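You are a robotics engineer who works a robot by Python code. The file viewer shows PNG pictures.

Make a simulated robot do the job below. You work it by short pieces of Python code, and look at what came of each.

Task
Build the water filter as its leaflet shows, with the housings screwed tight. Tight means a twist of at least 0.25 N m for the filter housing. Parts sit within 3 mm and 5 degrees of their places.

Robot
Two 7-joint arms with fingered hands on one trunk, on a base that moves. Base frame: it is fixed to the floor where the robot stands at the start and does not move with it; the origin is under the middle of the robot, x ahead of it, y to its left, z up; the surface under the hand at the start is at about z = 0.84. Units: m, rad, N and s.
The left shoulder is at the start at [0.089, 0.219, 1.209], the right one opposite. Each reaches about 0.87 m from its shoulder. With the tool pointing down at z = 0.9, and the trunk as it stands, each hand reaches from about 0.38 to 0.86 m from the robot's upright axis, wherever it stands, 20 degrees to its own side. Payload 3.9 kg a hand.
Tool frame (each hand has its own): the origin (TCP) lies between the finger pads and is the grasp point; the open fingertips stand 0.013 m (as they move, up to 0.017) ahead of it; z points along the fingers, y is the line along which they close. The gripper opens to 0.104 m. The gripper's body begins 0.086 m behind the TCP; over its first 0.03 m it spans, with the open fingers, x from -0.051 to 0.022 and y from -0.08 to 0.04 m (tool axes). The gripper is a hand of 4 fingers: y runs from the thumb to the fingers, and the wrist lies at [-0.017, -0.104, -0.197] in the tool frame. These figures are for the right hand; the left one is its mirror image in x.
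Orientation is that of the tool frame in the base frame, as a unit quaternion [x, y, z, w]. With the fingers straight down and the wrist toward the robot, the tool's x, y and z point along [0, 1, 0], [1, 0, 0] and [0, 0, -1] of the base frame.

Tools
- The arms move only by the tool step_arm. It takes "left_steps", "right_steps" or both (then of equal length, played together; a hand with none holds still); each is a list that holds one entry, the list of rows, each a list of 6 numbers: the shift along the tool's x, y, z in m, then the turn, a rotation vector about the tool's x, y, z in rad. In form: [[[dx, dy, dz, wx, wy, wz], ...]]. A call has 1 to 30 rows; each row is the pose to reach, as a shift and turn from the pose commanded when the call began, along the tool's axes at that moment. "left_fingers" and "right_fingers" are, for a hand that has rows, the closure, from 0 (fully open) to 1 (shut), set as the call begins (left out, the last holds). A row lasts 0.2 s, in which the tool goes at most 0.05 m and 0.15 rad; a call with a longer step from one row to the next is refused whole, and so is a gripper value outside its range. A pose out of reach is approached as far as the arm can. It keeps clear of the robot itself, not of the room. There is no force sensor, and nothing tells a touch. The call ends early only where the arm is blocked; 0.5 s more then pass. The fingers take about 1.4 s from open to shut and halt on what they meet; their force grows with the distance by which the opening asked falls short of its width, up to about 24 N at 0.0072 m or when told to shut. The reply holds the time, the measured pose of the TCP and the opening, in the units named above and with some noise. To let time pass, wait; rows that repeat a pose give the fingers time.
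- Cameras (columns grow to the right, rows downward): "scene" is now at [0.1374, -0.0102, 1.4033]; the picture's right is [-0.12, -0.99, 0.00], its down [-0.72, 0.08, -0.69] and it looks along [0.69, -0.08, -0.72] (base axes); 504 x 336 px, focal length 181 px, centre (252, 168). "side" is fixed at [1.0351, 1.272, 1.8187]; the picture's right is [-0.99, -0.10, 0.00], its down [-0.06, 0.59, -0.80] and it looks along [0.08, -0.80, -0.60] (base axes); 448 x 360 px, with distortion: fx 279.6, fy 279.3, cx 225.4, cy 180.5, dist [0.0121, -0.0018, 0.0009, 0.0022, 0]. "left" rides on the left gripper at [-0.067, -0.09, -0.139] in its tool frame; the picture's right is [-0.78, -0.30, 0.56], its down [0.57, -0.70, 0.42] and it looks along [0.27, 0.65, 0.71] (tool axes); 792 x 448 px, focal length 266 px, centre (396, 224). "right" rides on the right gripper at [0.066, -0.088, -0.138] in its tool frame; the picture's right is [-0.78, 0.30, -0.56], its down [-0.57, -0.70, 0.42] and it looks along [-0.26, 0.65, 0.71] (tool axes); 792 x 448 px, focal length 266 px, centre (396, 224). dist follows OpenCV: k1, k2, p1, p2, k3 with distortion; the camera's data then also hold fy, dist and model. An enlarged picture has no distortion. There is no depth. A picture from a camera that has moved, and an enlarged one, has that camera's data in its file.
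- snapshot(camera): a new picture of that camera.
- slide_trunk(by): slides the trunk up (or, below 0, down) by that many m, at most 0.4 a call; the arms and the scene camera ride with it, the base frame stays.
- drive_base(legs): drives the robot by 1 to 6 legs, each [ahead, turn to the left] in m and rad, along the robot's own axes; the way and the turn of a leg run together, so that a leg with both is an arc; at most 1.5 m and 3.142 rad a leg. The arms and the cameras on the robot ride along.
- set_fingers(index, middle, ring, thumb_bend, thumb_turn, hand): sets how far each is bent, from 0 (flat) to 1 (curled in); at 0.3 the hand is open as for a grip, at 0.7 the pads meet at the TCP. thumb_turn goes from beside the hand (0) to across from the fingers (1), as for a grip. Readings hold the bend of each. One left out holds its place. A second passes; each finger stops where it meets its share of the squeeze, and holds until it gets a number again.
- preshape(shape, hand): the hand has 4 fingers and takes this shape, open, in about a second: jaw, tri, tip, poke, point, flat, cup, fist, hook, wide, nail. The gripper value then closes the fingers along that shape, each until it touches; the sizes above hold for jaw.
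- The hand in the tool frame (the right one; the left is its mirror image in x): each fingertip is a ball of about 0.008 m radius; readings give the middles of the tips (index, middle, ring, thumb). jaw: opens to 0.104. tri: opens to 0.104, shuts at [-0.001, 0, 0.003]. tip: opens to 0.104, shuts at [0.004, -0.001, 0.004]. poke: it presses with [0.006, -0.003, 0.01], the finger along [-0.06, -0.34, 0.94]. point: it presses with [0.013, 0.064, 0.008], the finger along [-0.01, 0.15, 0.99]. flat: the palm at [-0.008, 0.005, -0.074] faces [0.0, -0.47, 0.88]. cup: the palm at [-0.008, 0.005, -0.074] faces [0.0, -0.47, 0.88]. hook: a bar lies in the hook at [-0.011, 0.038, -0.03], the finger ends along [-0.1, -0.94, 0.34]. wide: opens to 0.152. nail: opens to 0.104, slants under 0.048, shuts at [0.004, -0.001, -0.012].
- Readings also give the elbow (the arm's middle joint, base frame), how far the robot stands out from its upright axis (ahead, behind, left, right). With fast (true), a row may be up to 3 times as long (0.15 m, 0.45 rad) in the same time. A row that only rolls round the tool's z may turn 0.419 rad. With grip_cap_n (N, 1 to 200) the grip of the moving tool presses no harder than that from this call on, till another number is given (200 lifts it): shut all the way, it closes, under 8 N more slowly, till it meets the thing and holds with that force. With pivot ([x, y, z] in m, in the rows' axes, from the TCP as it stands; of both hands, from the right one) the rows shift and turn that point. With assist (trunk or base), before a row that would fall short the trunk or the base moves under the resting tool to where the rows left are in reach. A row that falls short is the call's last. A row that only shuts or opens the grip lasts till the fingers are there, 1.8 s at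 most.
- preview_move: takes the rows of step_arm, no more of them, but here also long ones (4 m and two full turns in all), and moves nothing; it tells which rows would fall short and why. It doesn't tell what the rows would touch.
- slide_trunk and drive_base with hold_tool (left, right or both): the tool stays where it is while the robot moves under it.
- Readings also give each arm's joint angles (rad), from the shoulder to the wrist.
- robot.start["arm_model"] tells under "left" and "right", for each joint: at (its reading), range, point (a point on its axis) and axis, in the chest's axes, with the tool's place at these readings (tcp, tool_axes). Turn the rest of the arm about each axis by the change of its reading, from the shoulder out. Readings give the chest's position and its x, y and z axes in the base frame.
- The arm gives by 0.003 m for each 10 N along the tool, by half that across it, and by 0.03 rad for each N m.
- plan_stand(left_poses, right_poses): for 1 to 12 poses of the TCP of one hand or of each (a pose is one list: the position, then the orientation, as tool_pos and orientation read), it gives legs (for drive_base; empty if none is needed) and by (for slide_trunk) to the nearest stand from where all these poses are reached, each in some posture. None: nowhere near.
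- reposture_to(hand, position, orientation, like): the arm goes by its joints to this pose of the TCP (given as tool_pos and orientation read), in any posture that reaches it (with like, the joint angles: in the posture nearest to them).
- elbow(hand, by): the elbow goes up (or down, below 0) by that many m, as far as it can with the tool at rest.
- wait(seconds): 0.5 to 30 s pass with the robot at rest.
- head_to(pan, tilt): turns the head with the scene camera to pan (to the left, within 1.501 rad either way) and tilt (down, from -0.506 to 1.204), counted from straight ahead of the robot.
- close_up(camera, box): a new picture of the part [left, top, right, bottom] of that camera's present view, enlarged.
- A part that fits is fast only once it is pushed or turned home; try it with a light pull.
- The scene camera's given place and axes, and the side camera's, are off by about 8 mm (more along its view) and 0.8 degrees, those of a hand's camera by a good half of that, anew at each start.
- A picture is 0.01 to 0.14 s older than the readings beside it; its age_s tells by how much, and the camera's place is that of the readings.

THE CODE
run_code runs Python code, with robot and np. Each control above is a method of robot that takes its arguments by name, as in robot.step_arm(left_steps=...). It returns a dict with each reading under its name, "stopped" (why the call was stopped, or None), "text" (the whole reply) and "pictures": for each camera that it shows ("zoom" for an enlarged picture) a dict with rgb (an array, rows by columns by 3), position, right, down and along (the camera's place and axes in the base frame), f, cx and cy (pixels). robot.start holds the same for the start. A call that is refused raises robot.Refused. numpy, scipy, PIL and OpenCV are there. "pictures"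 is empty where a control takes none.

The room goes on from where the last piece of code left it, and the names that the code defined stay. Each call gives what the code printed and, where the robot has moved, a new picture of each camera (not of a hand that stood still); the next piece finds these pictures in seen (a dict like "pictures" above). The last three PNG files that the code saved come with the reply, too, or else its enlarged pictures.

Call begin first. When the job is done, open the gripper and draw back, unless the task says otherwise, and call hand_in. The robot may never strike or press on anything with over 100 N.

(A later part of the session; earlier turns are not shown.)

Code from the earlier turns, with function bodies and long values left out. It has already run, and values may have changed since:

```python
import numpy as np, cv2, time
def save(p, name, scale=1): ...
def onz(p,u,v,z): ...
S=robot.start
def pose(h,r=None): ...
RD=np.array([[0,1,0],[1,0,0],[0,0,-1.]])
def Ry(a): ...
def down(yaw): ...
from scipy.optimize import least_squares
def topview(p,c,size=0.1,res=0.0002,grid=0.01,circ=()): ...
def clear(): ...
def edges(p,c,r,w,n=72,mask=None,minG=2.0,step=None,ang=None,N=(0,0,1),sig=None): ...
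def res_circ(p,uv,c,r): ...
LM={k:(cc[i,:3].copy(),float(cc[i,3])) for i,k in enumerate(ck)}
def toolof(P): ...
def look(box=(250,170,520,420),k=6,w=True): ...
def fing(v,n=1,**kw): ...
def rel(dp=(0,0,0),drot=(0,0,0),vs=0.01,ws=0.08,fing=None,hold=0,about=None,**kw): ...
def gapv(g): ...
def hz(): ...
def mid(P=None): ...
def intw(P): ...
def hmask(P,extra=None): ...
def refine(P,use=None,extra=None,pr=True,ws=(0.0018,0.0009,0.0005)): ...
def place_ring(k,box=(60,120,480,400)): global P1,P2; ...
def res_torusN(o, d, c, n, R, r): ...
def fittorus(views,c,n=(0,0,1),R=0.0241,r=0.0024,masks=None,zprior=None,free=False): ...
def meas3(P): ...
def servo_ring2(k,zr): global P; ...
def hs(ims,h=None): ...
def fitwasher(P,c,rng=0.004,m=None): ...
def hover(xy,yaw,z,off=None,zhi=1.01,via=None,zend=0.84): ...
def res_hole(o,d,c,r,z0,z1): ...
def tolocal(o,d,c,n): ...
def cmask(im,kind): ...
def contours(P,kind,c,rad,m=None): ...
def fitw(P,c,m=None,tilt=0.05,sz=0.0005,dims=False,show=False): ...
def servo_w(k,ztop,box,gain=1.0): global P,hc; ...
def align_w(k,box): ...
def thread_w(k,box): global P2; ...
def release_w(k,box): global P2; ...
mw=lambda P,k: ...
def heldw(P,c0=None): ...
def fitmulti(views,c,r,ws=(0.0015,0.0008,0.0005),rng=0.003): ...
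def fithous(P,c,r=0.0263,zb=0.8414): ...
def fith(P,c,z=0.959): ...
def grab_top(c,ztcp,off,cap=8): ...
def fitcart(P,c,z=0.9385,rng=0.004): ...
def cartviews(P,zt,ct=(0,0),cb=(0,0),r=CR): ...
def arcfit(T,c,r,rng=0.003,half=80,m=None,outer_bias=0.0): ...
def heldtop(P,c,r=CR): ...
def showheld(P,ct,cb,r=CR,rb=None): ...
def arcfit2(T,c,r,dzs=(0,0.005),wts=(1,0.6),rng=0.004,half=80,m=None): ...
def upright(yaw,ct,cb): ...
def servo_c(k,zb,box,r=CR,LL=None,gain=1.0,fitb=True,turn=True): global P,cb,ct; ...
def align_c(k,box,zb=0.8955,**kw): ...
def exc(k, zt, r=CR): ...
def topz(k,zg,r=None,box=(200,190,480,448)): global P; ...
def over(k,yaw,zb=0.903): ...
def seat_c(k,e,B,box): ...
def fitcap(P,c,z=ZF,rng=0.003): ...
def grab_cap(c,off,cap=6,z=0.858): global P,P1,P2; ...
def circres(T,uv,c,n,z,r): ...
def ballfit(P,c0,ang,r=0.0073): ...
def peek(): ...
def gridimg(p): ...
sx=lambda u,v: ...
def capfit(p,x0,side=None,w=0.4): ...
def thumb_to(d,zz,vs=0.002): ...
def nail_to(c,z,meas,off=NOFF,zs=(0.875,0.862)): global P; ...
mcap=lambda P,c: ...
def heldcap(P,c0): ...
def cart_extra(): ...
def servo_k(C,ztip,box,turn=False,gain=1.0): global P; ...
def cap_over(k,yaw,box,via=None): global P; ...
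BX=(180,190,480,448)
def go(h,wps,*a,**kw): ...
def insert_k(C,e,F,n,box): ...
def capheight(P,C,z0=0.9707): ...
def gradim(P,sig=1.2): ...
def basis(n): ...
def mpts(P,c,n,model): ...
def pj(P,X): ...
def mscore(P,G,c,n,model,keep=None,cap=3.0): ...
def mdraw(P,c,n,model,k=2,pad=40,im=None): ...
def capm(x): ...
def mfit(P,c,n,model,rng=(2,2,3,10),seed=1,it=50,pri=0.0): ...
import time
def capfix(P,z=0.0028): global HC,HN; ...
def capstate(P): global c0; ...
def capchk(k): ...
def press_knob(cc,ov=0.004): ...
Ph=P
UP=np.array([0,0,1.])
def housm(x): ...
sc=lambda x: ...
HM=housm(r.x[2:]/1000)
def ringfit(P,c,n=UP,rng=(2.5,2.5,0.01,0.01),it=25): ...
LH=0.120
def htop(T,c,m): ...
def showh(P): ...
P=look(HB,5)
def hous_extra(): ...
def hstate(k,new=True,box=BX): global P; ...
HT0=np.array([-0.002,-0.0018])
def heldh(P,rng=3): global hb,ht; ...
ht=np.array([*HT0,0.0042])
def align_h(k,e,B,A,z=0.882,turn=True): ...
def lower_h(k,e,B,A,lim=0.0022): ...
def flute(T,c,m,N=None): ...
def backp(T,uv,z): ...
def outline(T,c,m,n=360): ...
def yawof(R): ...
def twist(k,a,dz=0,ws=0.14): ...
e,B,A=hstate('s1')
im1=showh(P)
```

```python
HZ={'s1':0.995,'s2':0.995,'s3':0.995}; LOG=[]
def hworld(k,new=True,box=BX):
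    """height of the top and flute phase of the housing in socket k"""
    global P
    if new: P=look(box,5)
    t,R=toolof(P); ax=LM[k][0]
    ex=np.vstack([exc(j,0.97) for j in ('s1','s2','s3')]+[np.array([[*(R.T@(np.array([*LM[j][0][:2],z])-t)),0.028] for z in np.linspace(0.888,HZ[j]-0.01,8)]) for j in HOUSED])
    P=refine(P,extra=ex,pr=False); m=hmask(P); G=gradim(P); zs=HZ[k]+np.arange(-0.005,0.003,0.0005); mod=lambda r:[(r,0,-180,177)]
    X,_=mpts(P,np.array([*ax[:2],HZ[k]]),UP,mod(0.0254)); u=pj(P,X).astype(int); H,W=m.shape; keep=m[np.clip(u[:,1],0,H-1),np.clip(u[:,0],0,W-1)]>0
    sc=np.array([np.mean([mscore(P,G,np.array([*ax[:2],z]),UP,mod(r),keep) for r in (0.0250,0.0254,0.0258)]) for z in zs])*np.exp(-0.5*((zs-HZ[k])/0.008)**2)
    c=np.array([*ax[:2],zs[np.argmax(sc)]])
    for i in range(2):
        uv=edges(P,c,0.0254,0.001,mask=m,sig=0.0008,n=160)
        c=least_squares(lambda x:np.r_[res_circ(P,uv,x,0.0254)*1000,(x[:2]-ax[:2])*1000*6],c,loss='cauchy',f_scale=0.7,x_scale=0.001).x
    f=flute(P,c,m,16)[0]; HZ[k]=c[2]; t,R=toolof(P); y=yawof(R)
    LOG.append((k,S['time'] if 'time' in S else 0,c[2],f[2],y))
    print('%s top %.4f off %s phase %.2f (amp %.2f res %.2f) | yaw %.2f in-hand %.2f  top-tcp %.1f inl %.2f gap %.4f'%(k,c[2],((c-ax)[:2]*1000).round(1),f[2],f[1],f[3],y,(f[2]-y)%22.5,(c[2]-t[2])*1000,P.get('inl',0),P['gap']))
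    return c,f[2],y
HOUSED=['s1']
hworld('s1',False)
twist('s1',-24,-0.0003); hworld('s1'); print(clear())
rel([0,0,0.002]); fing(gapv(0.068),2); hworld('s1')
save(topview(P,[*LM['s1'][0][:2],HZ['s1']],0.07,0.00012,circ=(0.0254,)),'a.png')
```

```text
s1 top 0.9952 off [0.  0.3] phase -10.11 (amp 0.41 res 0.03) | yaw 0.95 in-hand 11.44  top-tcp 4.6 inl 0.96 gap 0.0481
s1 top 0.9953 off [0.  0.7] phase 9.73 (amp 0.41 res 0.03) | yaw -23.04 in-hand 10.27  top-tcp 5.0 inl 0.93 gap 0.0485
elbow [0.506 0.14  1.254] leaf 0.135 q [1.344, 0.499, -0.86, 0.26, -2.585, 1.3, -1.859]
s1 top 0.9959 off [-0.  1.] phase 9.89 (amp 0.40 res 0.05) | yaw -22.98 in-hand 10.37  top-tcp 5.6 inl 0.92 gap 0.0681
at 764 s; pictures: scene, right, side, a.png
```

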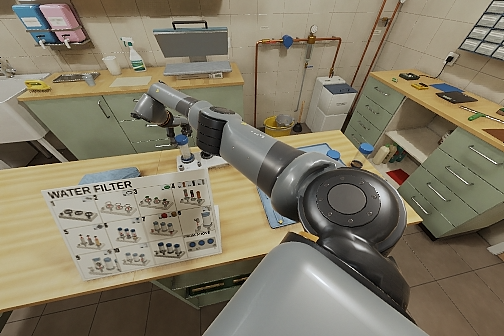

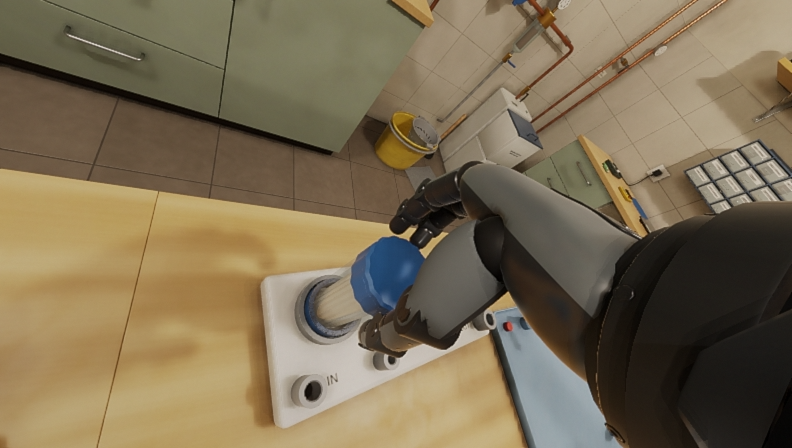

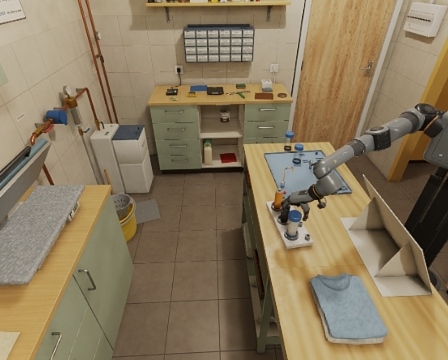

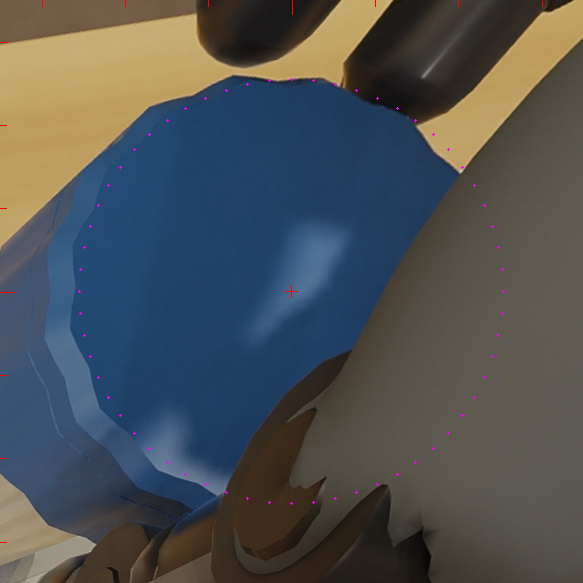

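```python
def to_grip(k,yaw,dtop=0.0055,tol=0.0009):
    R1=down(yaw); tgt=np.array([*LM[k][0][:2],HZ[k]-dtop])-R1@RD@np.array([*HT0,0])
    t,R=toolof(P); w=np.degrees(cv2.Rodrigues(R1@R.T)[0].ravel()); rel(tgt-t,drot=w,ws=0.14)
    for i in range(2):
        t,R=hz(); d=tgt-t; w=np.degrees(cv2.Rodrigues(R1@R.T)[0].ravel())
        if np.abs(d).max()<tol and np.abs(w[:2]).max()<0.6: break
        rel(d*0.8,drot=w*0.8)
    return d
def stroke(k,y0,y1,cap=12,push=0.002,dz=-0.0005,pre=False):
    d=to_grip(k,y0); fing(1.0,2,grip_cap_n=cap); rel([0,0,-push])
    if pre: hworld(k)
    twist(k,y1-y0,dz); a=hworld(k)
    rel([0,0,push]); fing(gapv(0.068),2); b=hworld(k); return a,b
for i in range(3): print('stroke',i); stroke('s1',32,-18,pre=True)
print(clear())
save(P['rgb'],'a.png')
```

```text
stroke 0
s1 top 0.9948 off [-0.   0.1] phase 9.64 (amp 0.41 res 0.03) | yaw 31.90 in-hand 0.24  top-tcp 5.2 inl 0.95 gap 0.0481
s1 top 0.9948 off [-0.   0.6] phase 5.92 (amp 0.42 res 0.04) | yaw -17.87 in-hand 1.29  top-tcp 5.4 inl 0.93 gap 0.0480
s1 top 0.9951 off [-0.   0.9] phase 5.86 (amp 0.40 res 0.05) | yaw -17.85 in-hand 1.21  top-tcp 5.6 inl 0.96 gap 0.0692
stroke 1
s1 top 0.9948 off [-0.   0.2] phase 5.67 (amp 0.40 res 0.03) | yaw 31.89 in-hand 18.78  top-tcp 5.5 inl 0.93 gap 0.0483
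s1 top 0.9949 off [0.  0.8] phase 0.12 (amp 0.41 res 0.04) | yaw -18.00 in-hand 18.12  top-tcp 6.0 inl 0.95 gap 0.0484
s1 top 0.9952 off [-0.   0.8] phase 0.05 (amp 0.40 res 0.04) | yaw -17.90 in-hand 17.95  top-tcp 5.2 inl 0.94 gap 0.0681
stroke 2
s1 top 0.9943 off [-0.   0.1] phase -0.20 (amp 0.41 res 0.03) | yaw 32.23 in-hand 12.57  top-tcp 5.4 inl 0.92 gap 0.0479
s1 top 0.9944 off [0.  0.8] phase -4.44 (amp 0.42 res 0.03) | yaw -18.07 in-hand 13.63  top-tcp 5.7 inl 0.95 gap 0.0475
s1 top 0.9947 off [-0.   0.8] phase -4.47 (amp 0.41 res 0.05) | yaw -17.98 in-hand 13.51  top-tcp 5.7 inl 0.95 gap 0.0690
elbow [0.527 0.111 1.245] leaf 0.133 q [1.307, 0.62, -1.023, 0.463, -2.407, 1.293, -1.855]
at 799 s; pictures: scene, right, side, a.png
```

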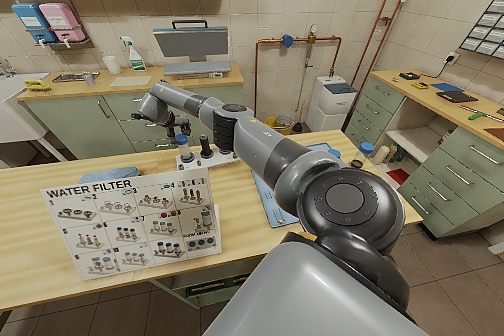

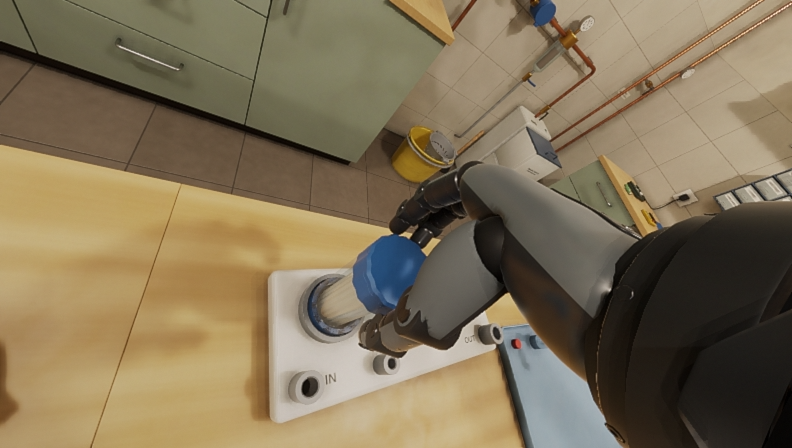

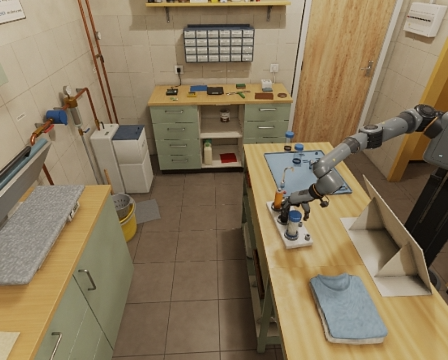

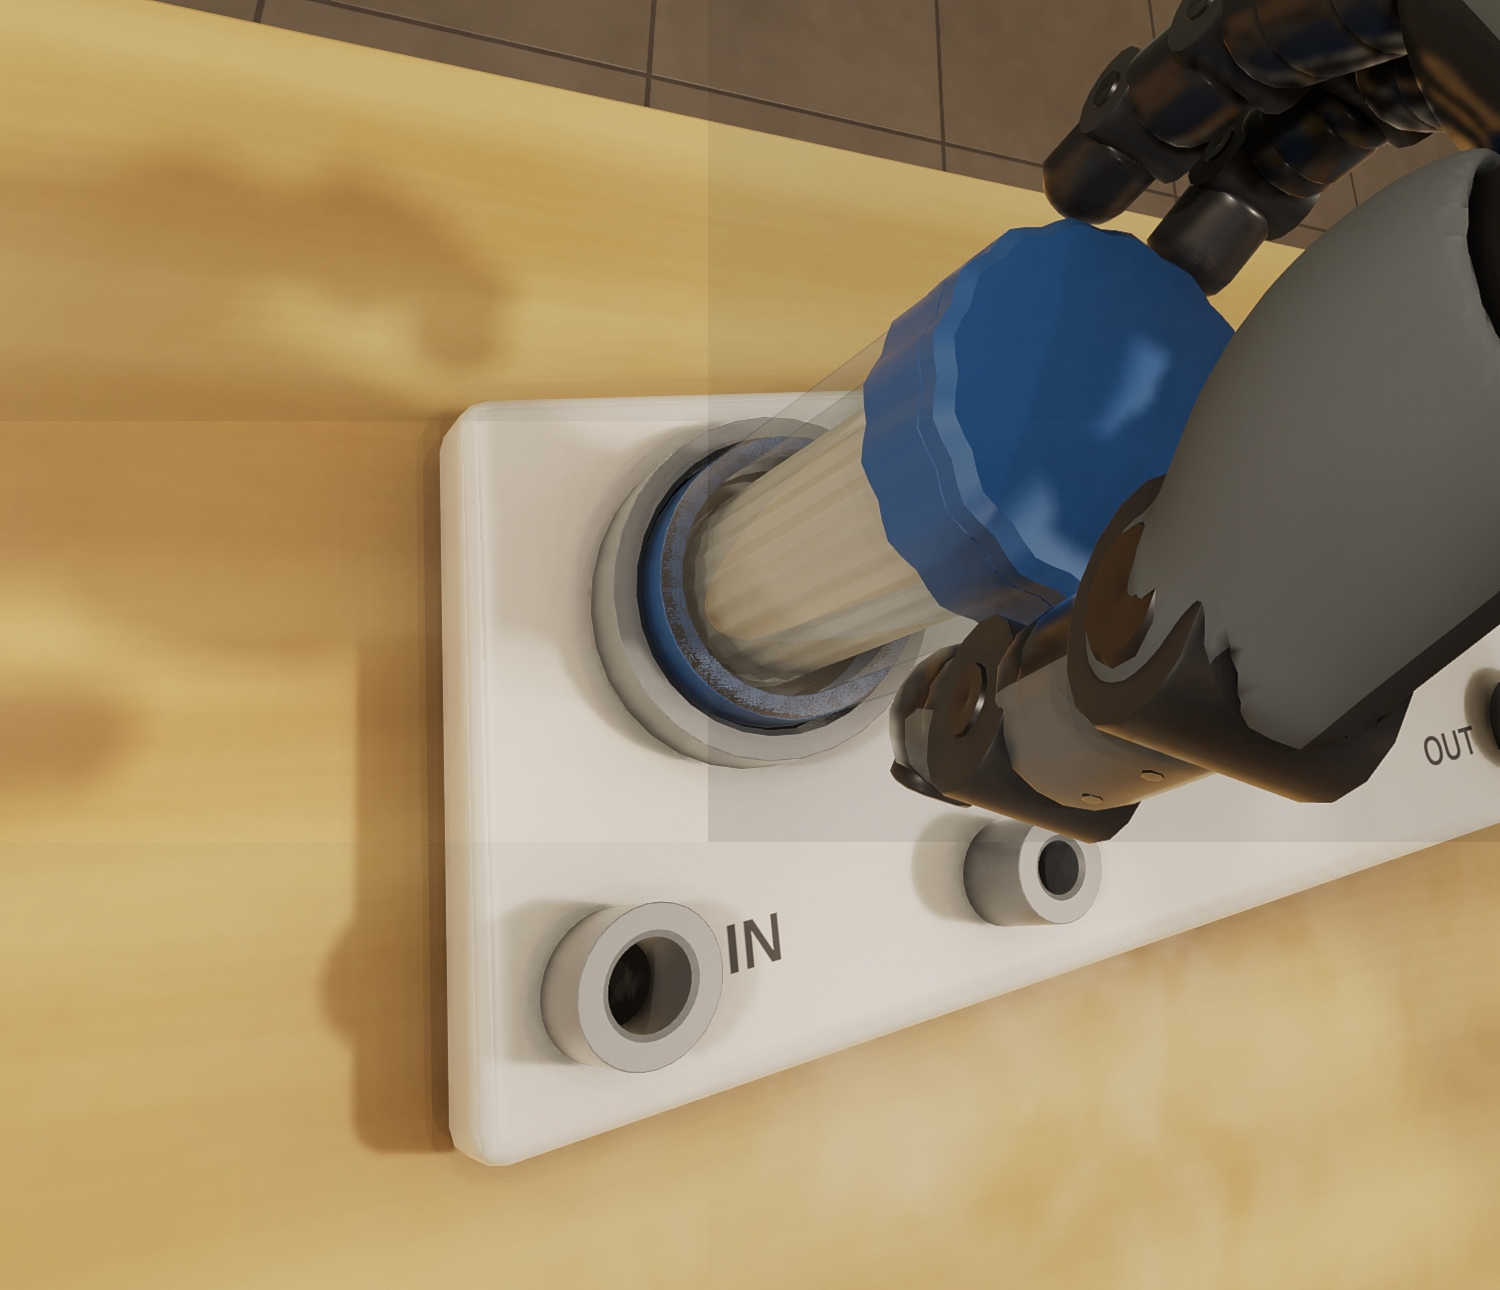

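```python
def ringz(k,P_=None):
    Q=P_ or P; ax=LM[k][0]; G=gradim(Q); mod=[(HM[1][0],0,-100,100),(HM[2][0],0,-100,100)]
    z0=HZ[k]-LH+HM[1][1]; zs=z0+np.arange(-0.003,0.003,0.0001); m=hmask(Q)
    X,_=mpts(Q,np.array([*ax[:2],z0]),UP,mod); u=pj(Q,X).astype(int); H,W=m.shape; keep=m[np.clip(u[:,1],0,H-1),np.clip(u[:,0],0,W-1)]>0
    sc=np.array([mscore(Q,G,np.array([*ax[:2],z]),UP,mod,keep,cap=6) for z in zs]); z=zs[sc.argmax()]
    print('      ring bottom z %.4f score %.2f'%(z-HM[1][1],sc.max())); return z-HM[1][1]
ringz('s1')
for i in range(3): print('stroke',i+3); stroke('s1',32,-18,pre=True); ringz('s1')
save(P['rgb'],'a.png',0.6)
```

```text
ring bottom z 0.8737 score 0.88
stroke 3
s1 top 0.9940 off [-0.   0.1] phase -4.75 (amp 0.42 res 0.03) | yaw 32.08 in-hand 8.17  top-tcp 4.8 inl 0.95 gap 0.0483
s1 top 0.9941 off [0.  0.7] phase -10.11 (amp 0.43 res 0.03) | yaw -18.23 in-hand 8.12  top-tcp 4.9 inl 0.96 gap 0.0477
s1 top 0.9946 off [-0.   0.8] phase -10.11 (amp 0.41 res 0.06) | yaw -18.03 in-hand 7.92  top-tcp 5.5 inl 0.94 gap 0.0692
      ring bottom z 0.8734 score 0.86
stroke 4
s1 top 0.9937 off [-0.   0.1] phase -10.20 (amp 0.41 res 0.03) | yaw 32.04 in-hand 2.76  top-tcp 5.0 inl 0.95 gap 0.0479
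s1 top 0.9937 off [0.  0.6] phase 8.30 (amp 0.43 res 0.04) | yaw -18.03 in-hand 3.83  top-tcp 5.3 inl 0.95 gap 0.0476
s1 top 0.9942 off [-0.   0.8] phase 8.34 (amp 0.42 res 0.04) | yaw -17.90 in-hand 3.74  top-tcp 5.0 inl 0.94 gap 0.0682
      ring bottom z 0.8731 score 0.86
stroke 5
s1 top 0.9935 off [-0.   0.1] phase 7.95 (amp 0.41 res 0.03) | yaw 31.98 in-hand 20.97  top-tcp 4.7 inl 0.95 gap 0.0485
s1 top 0.9937 off [-0.   0.6] phase 2.04 (amp 0.41 res 0.04) | yaw -18.17 in-hand 20.21  top-tcp 5.1 inl 0.95 gap 0.0484
s1 top 0.9942 off [-0.   0.9] phase 2.06 (amp 0.40 res 0.04) | yaw -18.05 in-hand 20.11  top-tcp 5.3 inl 0.96 gap 0.0689
      ring bottom z 0.8722 score 0.86
at 832 s; pictures: scene, side, a.png
```

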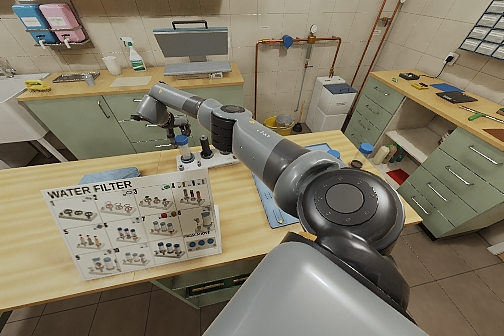

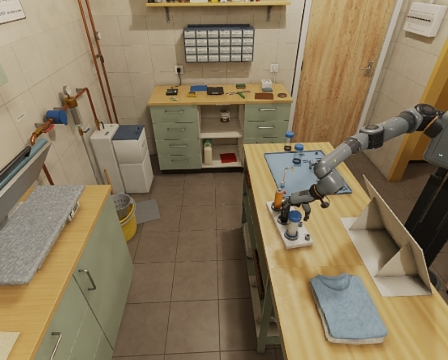

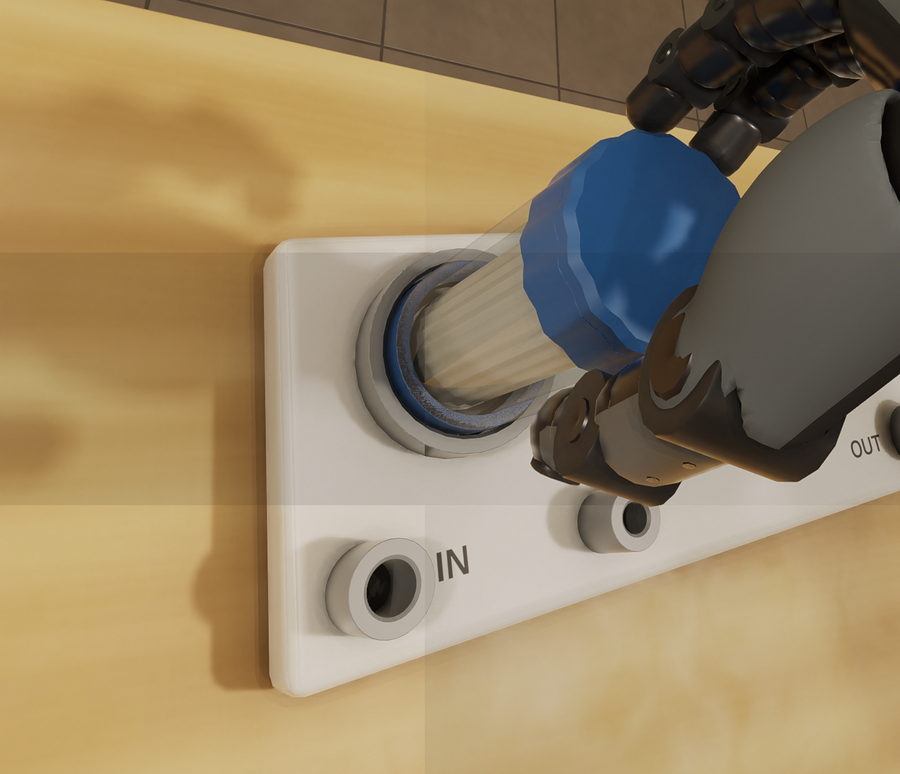

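```python
import io,contextlib
def quiet(f,*a,**k):
    with contextlib.redirect_stdout(io.StringIO()): return f(*a,**k)
wrap=lambda a,p=22.5:(a+p/2)%p-p/2
TURN={'s1':348.0,'s2':0.0,'s3':0.0}
def stroke(k,y0,y1,cap=12,push=0.002,nsub=3,lim=2.6):
    to_grip(k,y0); fing(1.0,2,grip_cap_n=cap); rel([0,0,-push]); c,ph0,ya0=quiet(hworld,k); lag=[]; tight=False; z0=c[2]
    for i in range(nsub):
        twist(k,(y1-y0)/nsub,-0.0003/nsub); c,ph,ya=quiet(hworld,k); l=wrap((ph-ya)-(ph0-ya0)); 
        if l<-3: l+=22.5
        lag.append(round(l,1))
        if l>lim or P.get('inl',0)<0.8: tight=True; break
    TURN[k]+=ya0-ya-l
    print(k,'turned %.0f top %.4f lag'%(TURN[k],z0),[float(x) for x in lag],'inl %.2f'%P.get('inl',0),'ring %.4f'%quiet(ringz,k),'t',round(time.time()-T0))
    if not tight: rel([0,0,push]); fing(gapv(0.068),2)
    return tight
def strokes(k,n,y0,y1,**kw):
    global T0; T0=time.time()
    for i in range(n):
        if stroke(k,y0,y1,**kw): print('STOP'); break
    save(P['rgb'],'a.png',0.5)
strokes('s1',4,32,-18)
```

```text
s1 turned 398 top 0.9932 lag [-0.4, -0.8, 0.4] inl 0.94 ring 0.8726 t 48
s1 turned 447 top 0.9930 lag [0.6, 0.3, 0.4] inl 0.95 ring 0.8722 t 107
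s1 turned 495 top 0.9926 lag [1.1, 1.1, 1.3] inl 0.94 ring 0.8713 t 169
s1 turned 545 top 0.9924 lag [1.3, -0.3, 0.7] inl 0.94 ring 0.8719 t 234
at 881 s; pictures: scene, side, a.png
```

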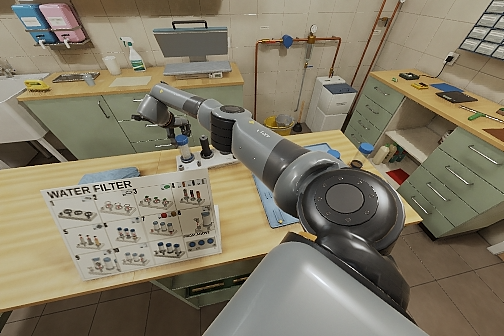

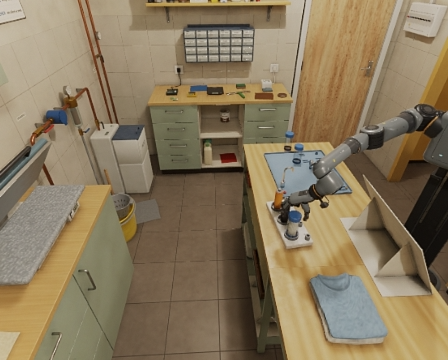

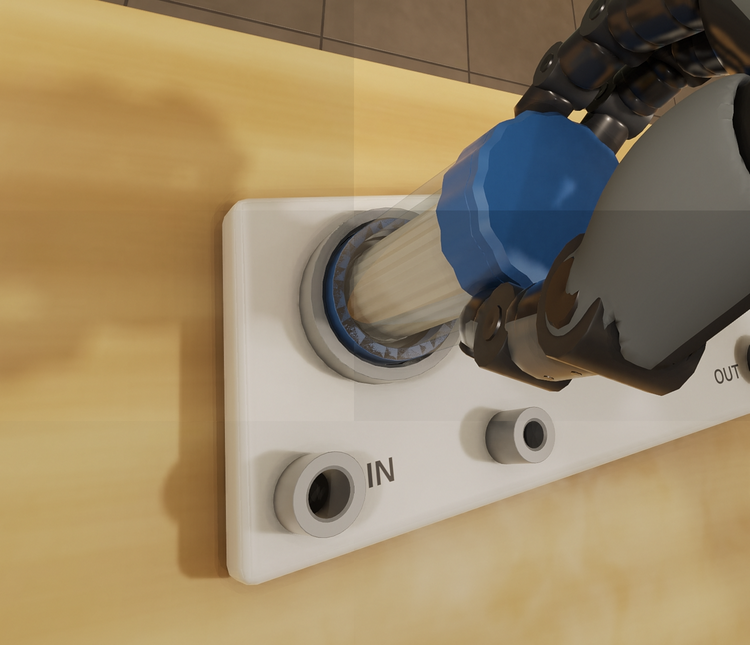

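```python
_hw=hworld
def hworld(k,new=True,box=None):
    global P
    if new:
        P=look((215,222,465,362),3) if box is None else look(box,5)
    return _hw(k,False)
strokes('s1',4,32,-18)
```

```text
s1 turned 595 top 0.9923 lag [1.2, -0.1, -0.4] inl 0.79 ring 0.8709 t 37
STOP
at 893 s; pictures: scene, right, side, a.png
```

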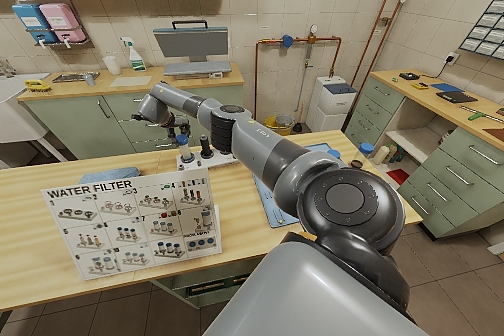

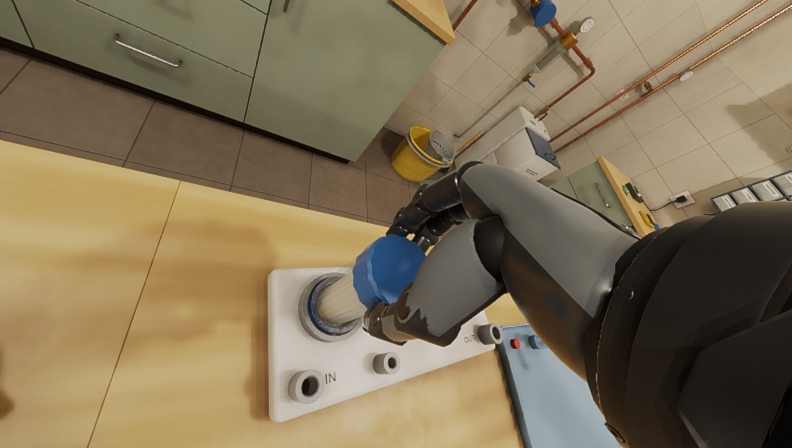

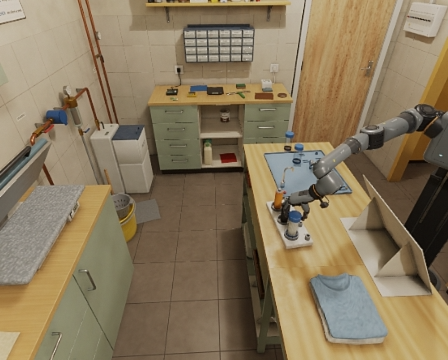

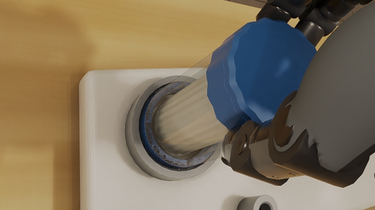

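```python
def hworld(k,new=True,box=BX): return _hw(k,new,box)
_hw.__globals__['hworld']=hworld
rel([0,0,0.002]); fing(gapv(0.068),2); hworld('s1')
strokes('s1',4,32,-18)
```

```text
s1 top 0.9925 off [-0.   0.7] phase 0.47 (amp 0.41 res 0.05) | yaw -17.93 in-hand 18.40  top-tcp 4.7 inl 0.94 gap 0.0690
s1 turned 645 top 0.9916 lag [1.5, 0.4, 0.6] inl 0.97 ring 0.8706 t 61
s1 turned 695 top 0.9916 lag [0.2, 0.2, -0.2] inl 0.97 ring 0.8703 t 125
s1 turned 745 top 0.9912 lag [1.3, -0.4, 0.7] inl 0.95 ring 0.8701 t 189
s1 turned 795 top 0.9909 lag [0.8, -0.5, 0.1] inl 0.93 ring 0.8699 t 251
at 947 s; pictures: scene, right, side, a.png
```

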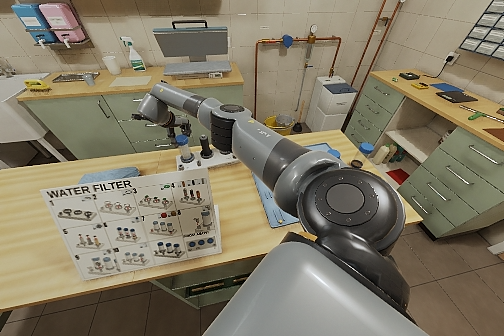

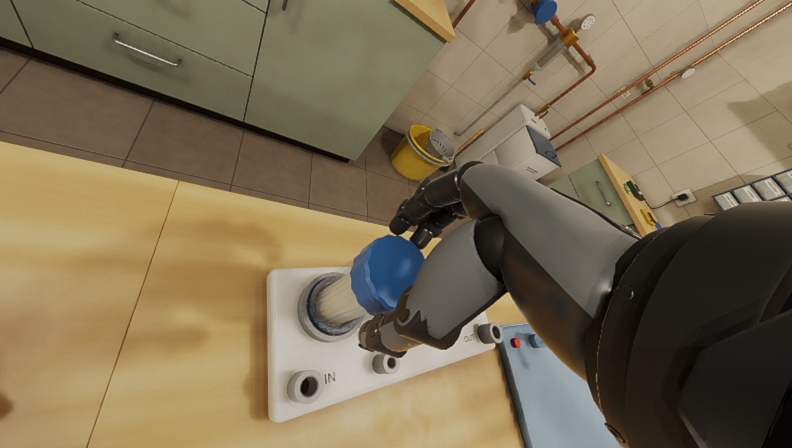

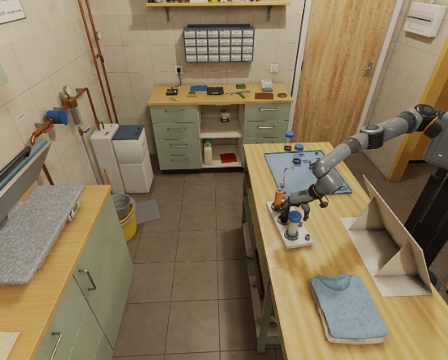

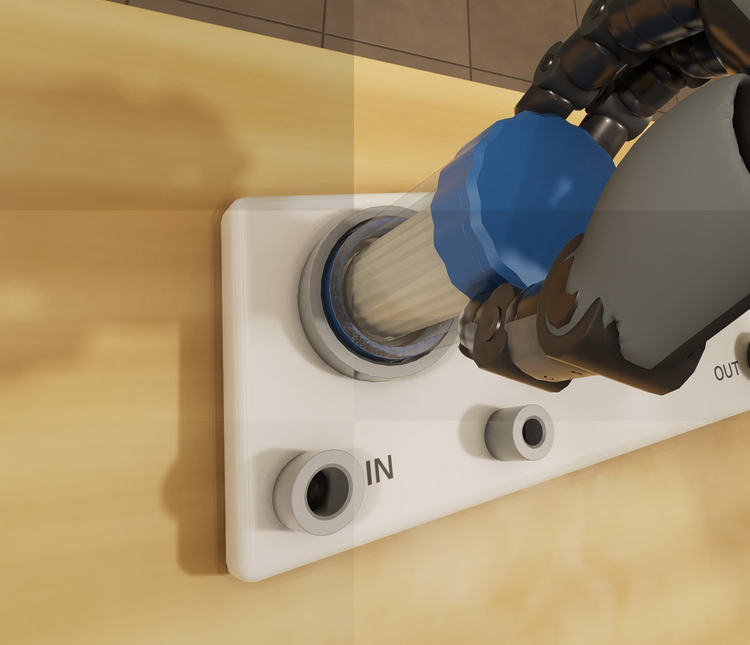

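```python
strokes('s1',5,32,-18)
```

```text
s1 turned 845 top 0.9906 lag [0.3, -1.2, 0.1] inl 0.95 ring 0.8697 t 62
s1 turned 895 top 0.9904 lag [0.6, 0.2, -0.1] inl 0.95 ring 0.8695 t 119
s1 turned 945 top 0.9901 lag [0.4, 0.3, -0.0] inl 0.95 ring 0.8692 t 179
s1 turned 994 top 0.9897 lag [0.6, 0.4, 0.3] inl 0.96 ring 0.8690 t 243
s1 turned 1043 top 0.9896 lag [0.6, -1.2, 0.4] inl 0.94 ring 0.8686 t 304
at 1008 s; pictures: scene, right, side, a.png
```

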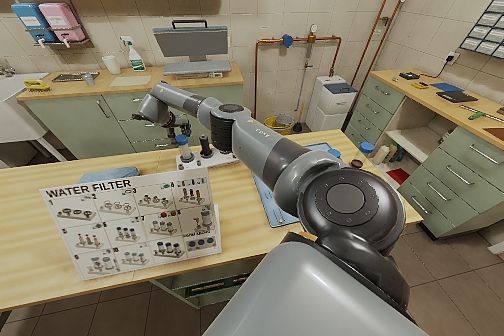

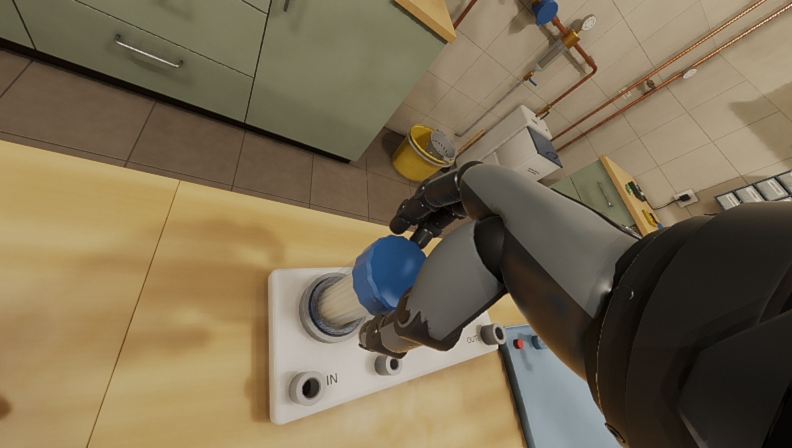

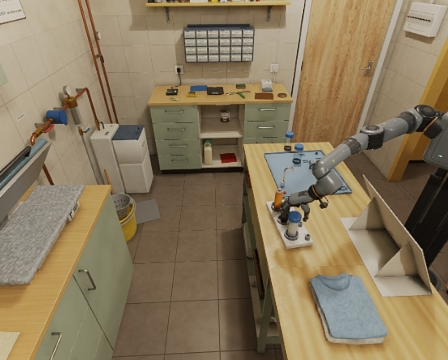

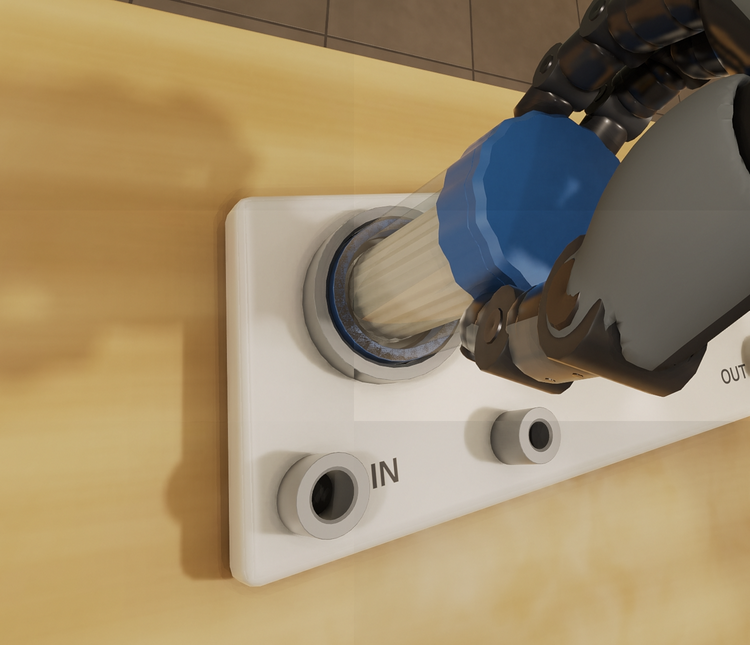

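```python
strokes('s1',4,32,-18,nsub=5,push=0.003)
```

```text
s1 turned 1069 top 0.9893 lag [1.8, 2.1, 3.2] inl 0.96 ring 0.8686 t 60
STOP
at 1019 s; pictures: scene, right, side, a.png
```

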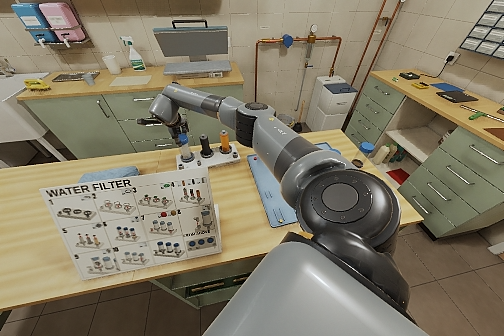

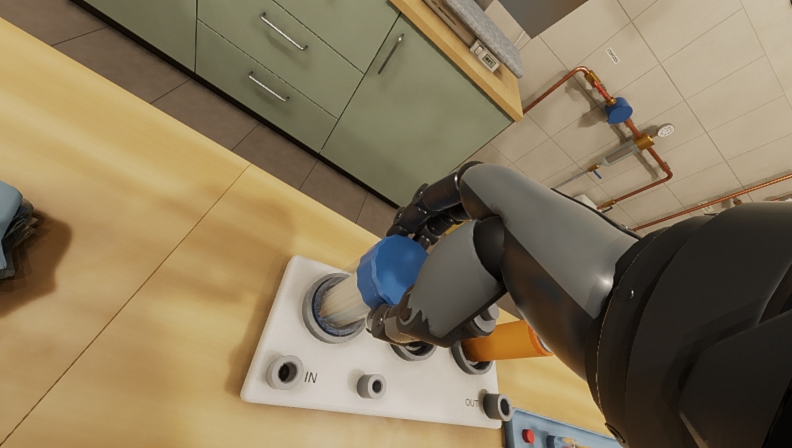

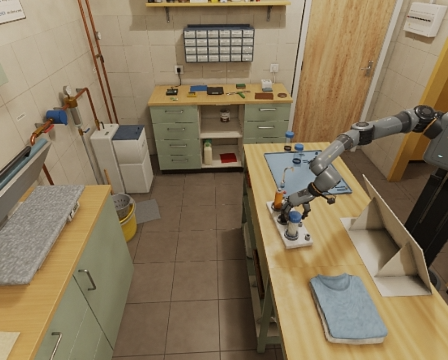

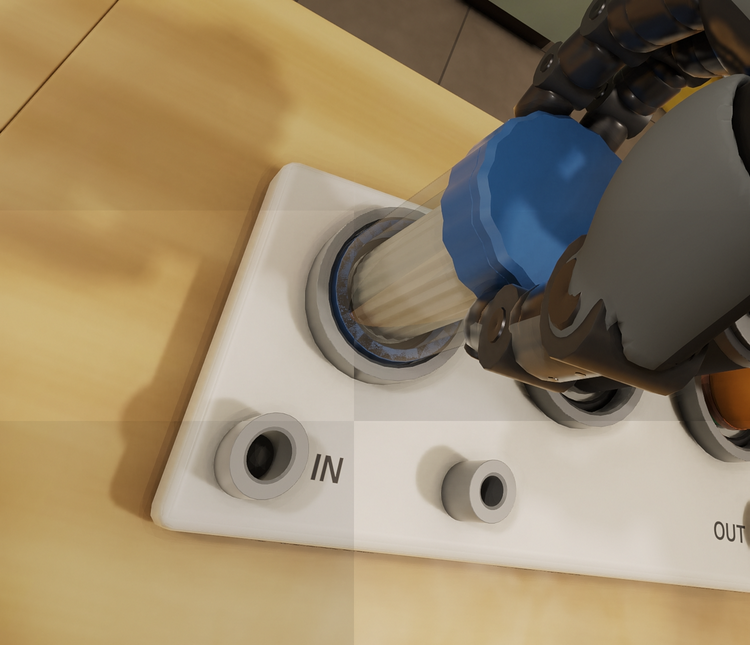

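```python
for l in LOG[-5:]: print(np.round(l[2:],4))
ycmd=LOG[-4][4]-30
def creep(k,n,da=-3):
    global ycmd
    for i in range(n):
        ph0=LOG[-1][3]; twist(k,da); ycmd+=da; c,ph,ya=quiet(hworld,k); d=wrap(ph-ph0); TURN[k]-=d
        print('cmd %.2f yaw %.2f read %.2f defl %.2f | housing moved %.2f total %.1f in-hand %.2f | top %.4f off %s inl %.2f gap %.4f'%(ycmd,ya,yawof(P['tool'][1]),ya-ycmd,d,TURN[k],(ph-ya)%22.5,c[2],((c-LM[k][0])[:2]*1000).round(1),P.get('inl',0),P['gap']))
        if P.get('inl',0)<0.8: break
creep('s1',5)
save(P['rgb'],'a.png',0.6)
```

```text
[  0.9901   1.35   -17.8509]
[ 0.9893  1.01   32.0418]
[ 0.9893 -6.75   22.5137]
[ 0.9892  6.27   12.6823]
[ 0.9893 -2.38    2.9219]
cmd -0.96 yaw 0.06 read 0.08 defl 1.02 | housing moved -2.50 total 1071.8 in-hand 17.56 | top 0.9894 off [0.  0.4] inl 0.95 gap 0.0479
cmd -3.96 yaw -2.91 read -2.84 defl 1.05 | housing moved -2.76 total 1074.6 in-hand 17.77 | top 0.9895 off [0.  0.7] inl 0.94 gap 0.0482
cmd -6.96 yaw -6.16 read -6.16 defl 0.80 | housing moved -2.93 total 1077.5 in-hand 18.09 | top 0.9893 off [-0.   0.6] inl 0.97 gap 0.0475
cmd -9.96 yaw -8.69 read -8.60 defl 1.27 | housing moved -1.71 total 1079.2 in-hand 18.91 | top 0.9894 off [-0.   0.7] inl 0.96 gap 0.0475
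cmd -12.96 yaw -11.68 read -11.61 defl 1.28 | housing moved -1.81 total 1081.1 in-hand 20.09 | top 0.9893 off [0.  0.6] inl 0.95 gap 0.0475
at 1024 s; pictures: scene, right, side, a.png
```

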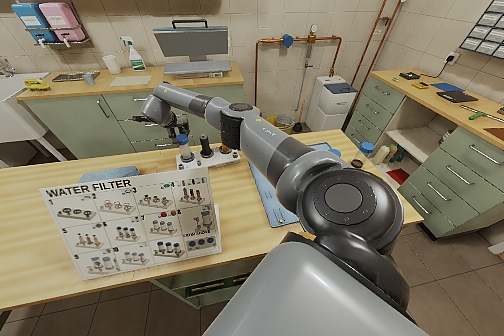

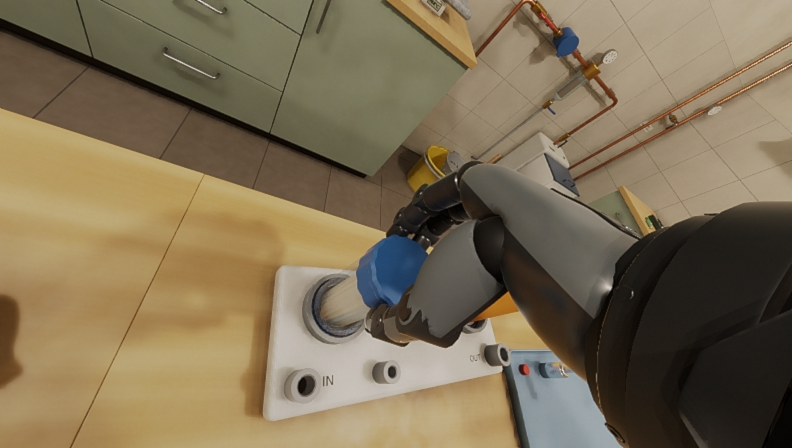

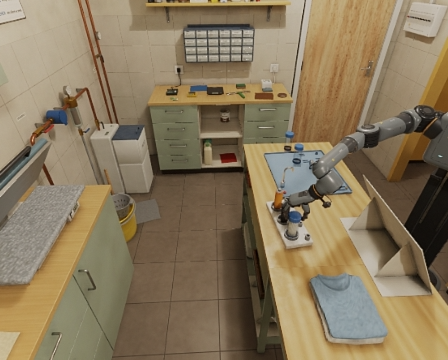

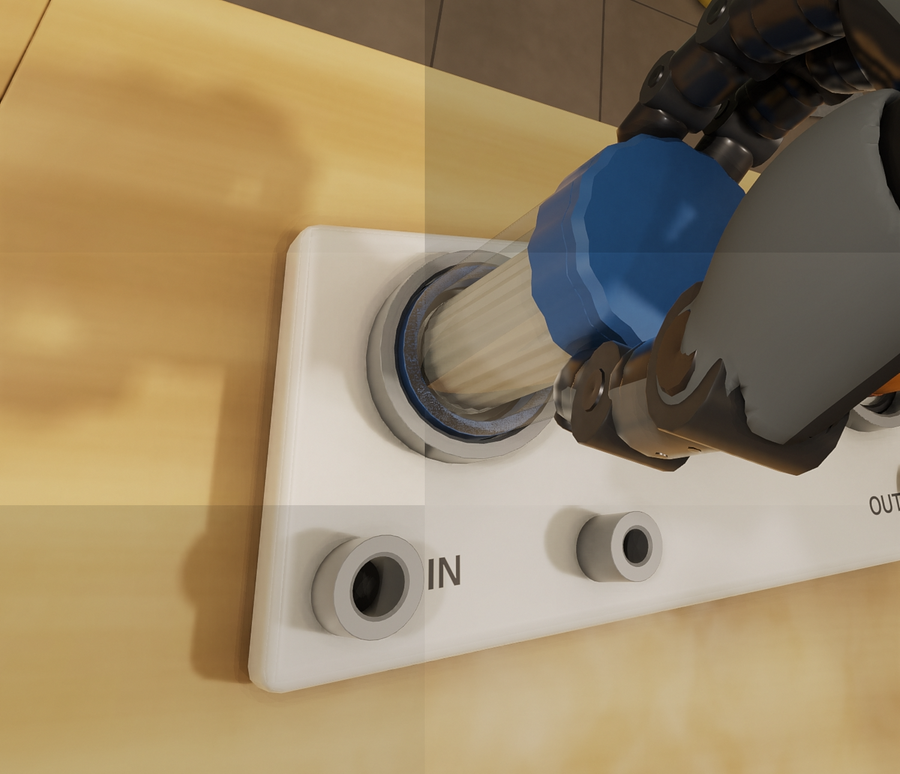

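```python
creep('s1',2)
y_load=LOG[-1][4]; Pl=P
fing(gapv(0.068),2); hworld('s1'); print('spring-back',y_load-LOG[-1][4]); print(toolof(Pl)[0]-toolof(P)[0], np.degrees(cv2.Rodrigues(toolof(Pl)[1]@toolof(P)[1].T)[0].ravel()))
rel([0,0,0.003])
save(P['rgb'],'a.png',0.6)
```

```text
cmd -15.96 yaw -14.78 read -14.70 defl 1.18 | housing moved 0.03 total 1081.0 in-hand 0.72 | top 0.9897 off [-0.   0.6] inl 0.95 gap 0.0478
cmd -18.96 yaw -18.05 read -17.98 defl 0.90 | housing moved -0.78 total 1081.8 in-hand 3.21 | top 0.9897 off [-0.   0.7] inl 0.95 gap 0.0478
s1 top 0.9899 off [-0.   0.9] phase 8.17 (amp 0.41 res 0.05) | yaw -18.93 in-hand 4.60  top-tcp 9.1 inl 0.95 gap 0.0683
spring-back 0.881148190599994
[-0.      0.0009  0.0018] [ 0.0256 -0.0464  0.8812]
at 1028 s; pictures: scene, right, side, a.png
```

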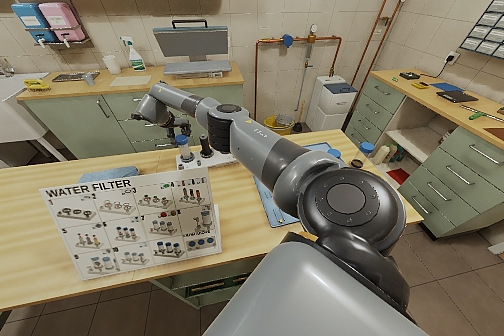

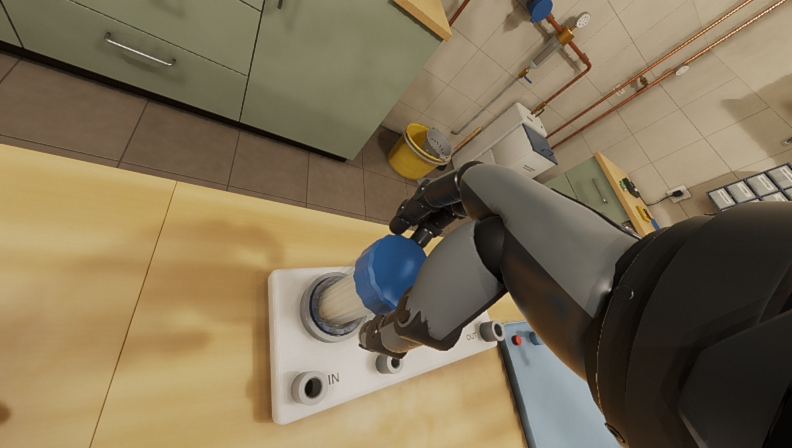

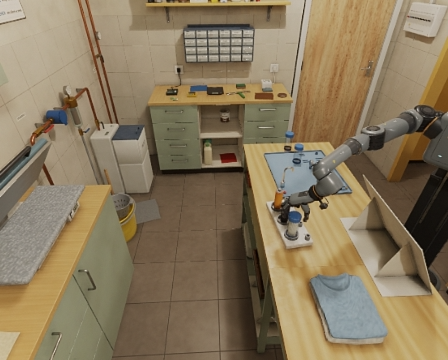

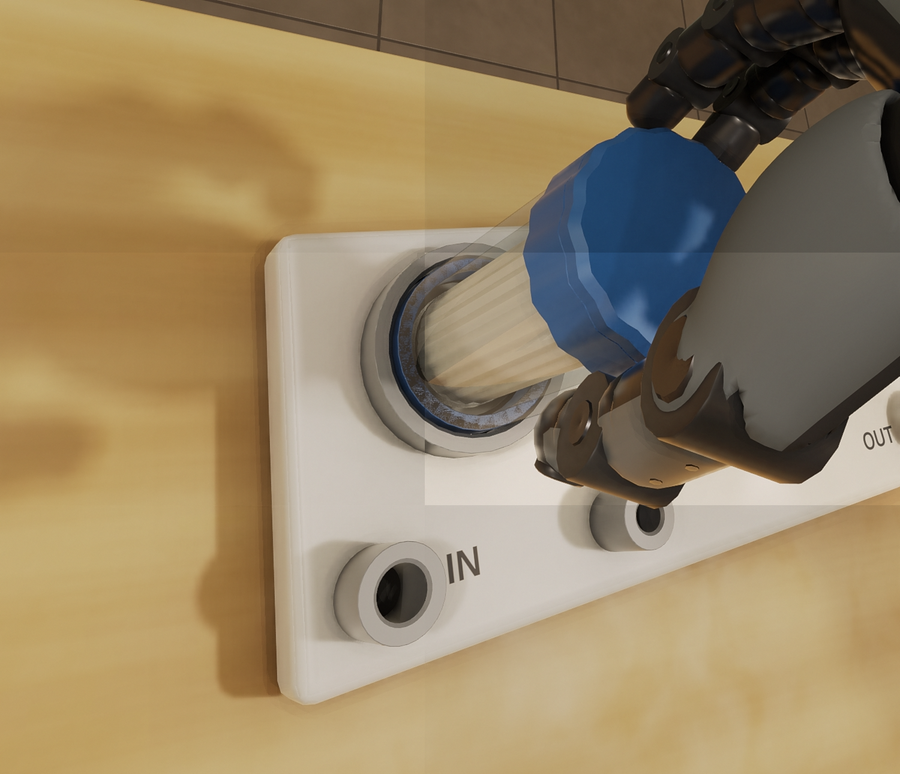

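```python
def confirm(k,y0,cap=13,n=5,da=-2):
    global ycmd
    to_grip(k,y0,dtop=0.006); quiet(hworld,k); ycmd=LOG[-1][4]; fing(1.0,2,grip_cap_n=cap); quiet(hworld,k); print('yaw free %.2f shut %.2f'%(ycmd,LOG[-1][4]))
    creep(k,n,da); y_load=LOG[-1][4]; ph=LOG[-1][3]
    fing(gapv(0.068),2); quiet(hworld,k); sb=y_load-LOG[-1][4]; print('spring-back %.2f deg = %.2f N m; housing moved on release %.2f; top %.4f'%(sb,np.radians(sb)/0.03,wrap(LOG[-1][3]-ph),HZ[k]))
confirm('s1',20,n=6)
save(P['rgb'],'a.png',0.5)
```

```text
yaw free 20.13 shut 20.10
cmd 18.13 yaw 18.17 read 18.14 defl 0.05 | housing moved -0.07 total 1081.9 in-hand 12.06 | top 0.9892 off [-0.   0.1] inl 0.95 gap 0.0472
cmd 16.13 yaw 16.59 read 16.58 defl 0.47 | housing moved -0.09 total 1082.0 in-hand 13.55 | top 0.9893 off [-0.   0.2] inl 0.95 gap 0.0477
cmd 14.13 yaw 14.89 read 14.95 defl 0.77 | housing moved -0.26 total 1082.2 in-hand 14.99 | top 0.9891 off [-0.   0.2] inl 0.98 gap 0.0474
cmd 12.13 yaw 13.07 read 13.07 defl 0.95 | housing moved -0.89 total 1083.1 in-hand 15.92 | top 0.9893 off [-0.   0.2] inl 0.96 gap 0.0473
cmd 10.13 yaw 11.10 read 11.20 defl 0.97 | housing moved -2.34 total 1085.5 in-hand 15.55 | top 0.9894 off [0.  0.2] inl 0.95 gap 0.0474
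cmd 8.13 yaw 9.08 read 9.08 defl 0.96 | housing moved -1.58 total 1087.0 in-hand 15.99 | top 0.9892 off [-0.   0.2] inl 0.97 gap 0.0474
spring-back 1.00 deg = 0.58 N m; housing moved on release 0.78; top 0.9895
at 1042 s; pictures: scene, right, side, a.png
```

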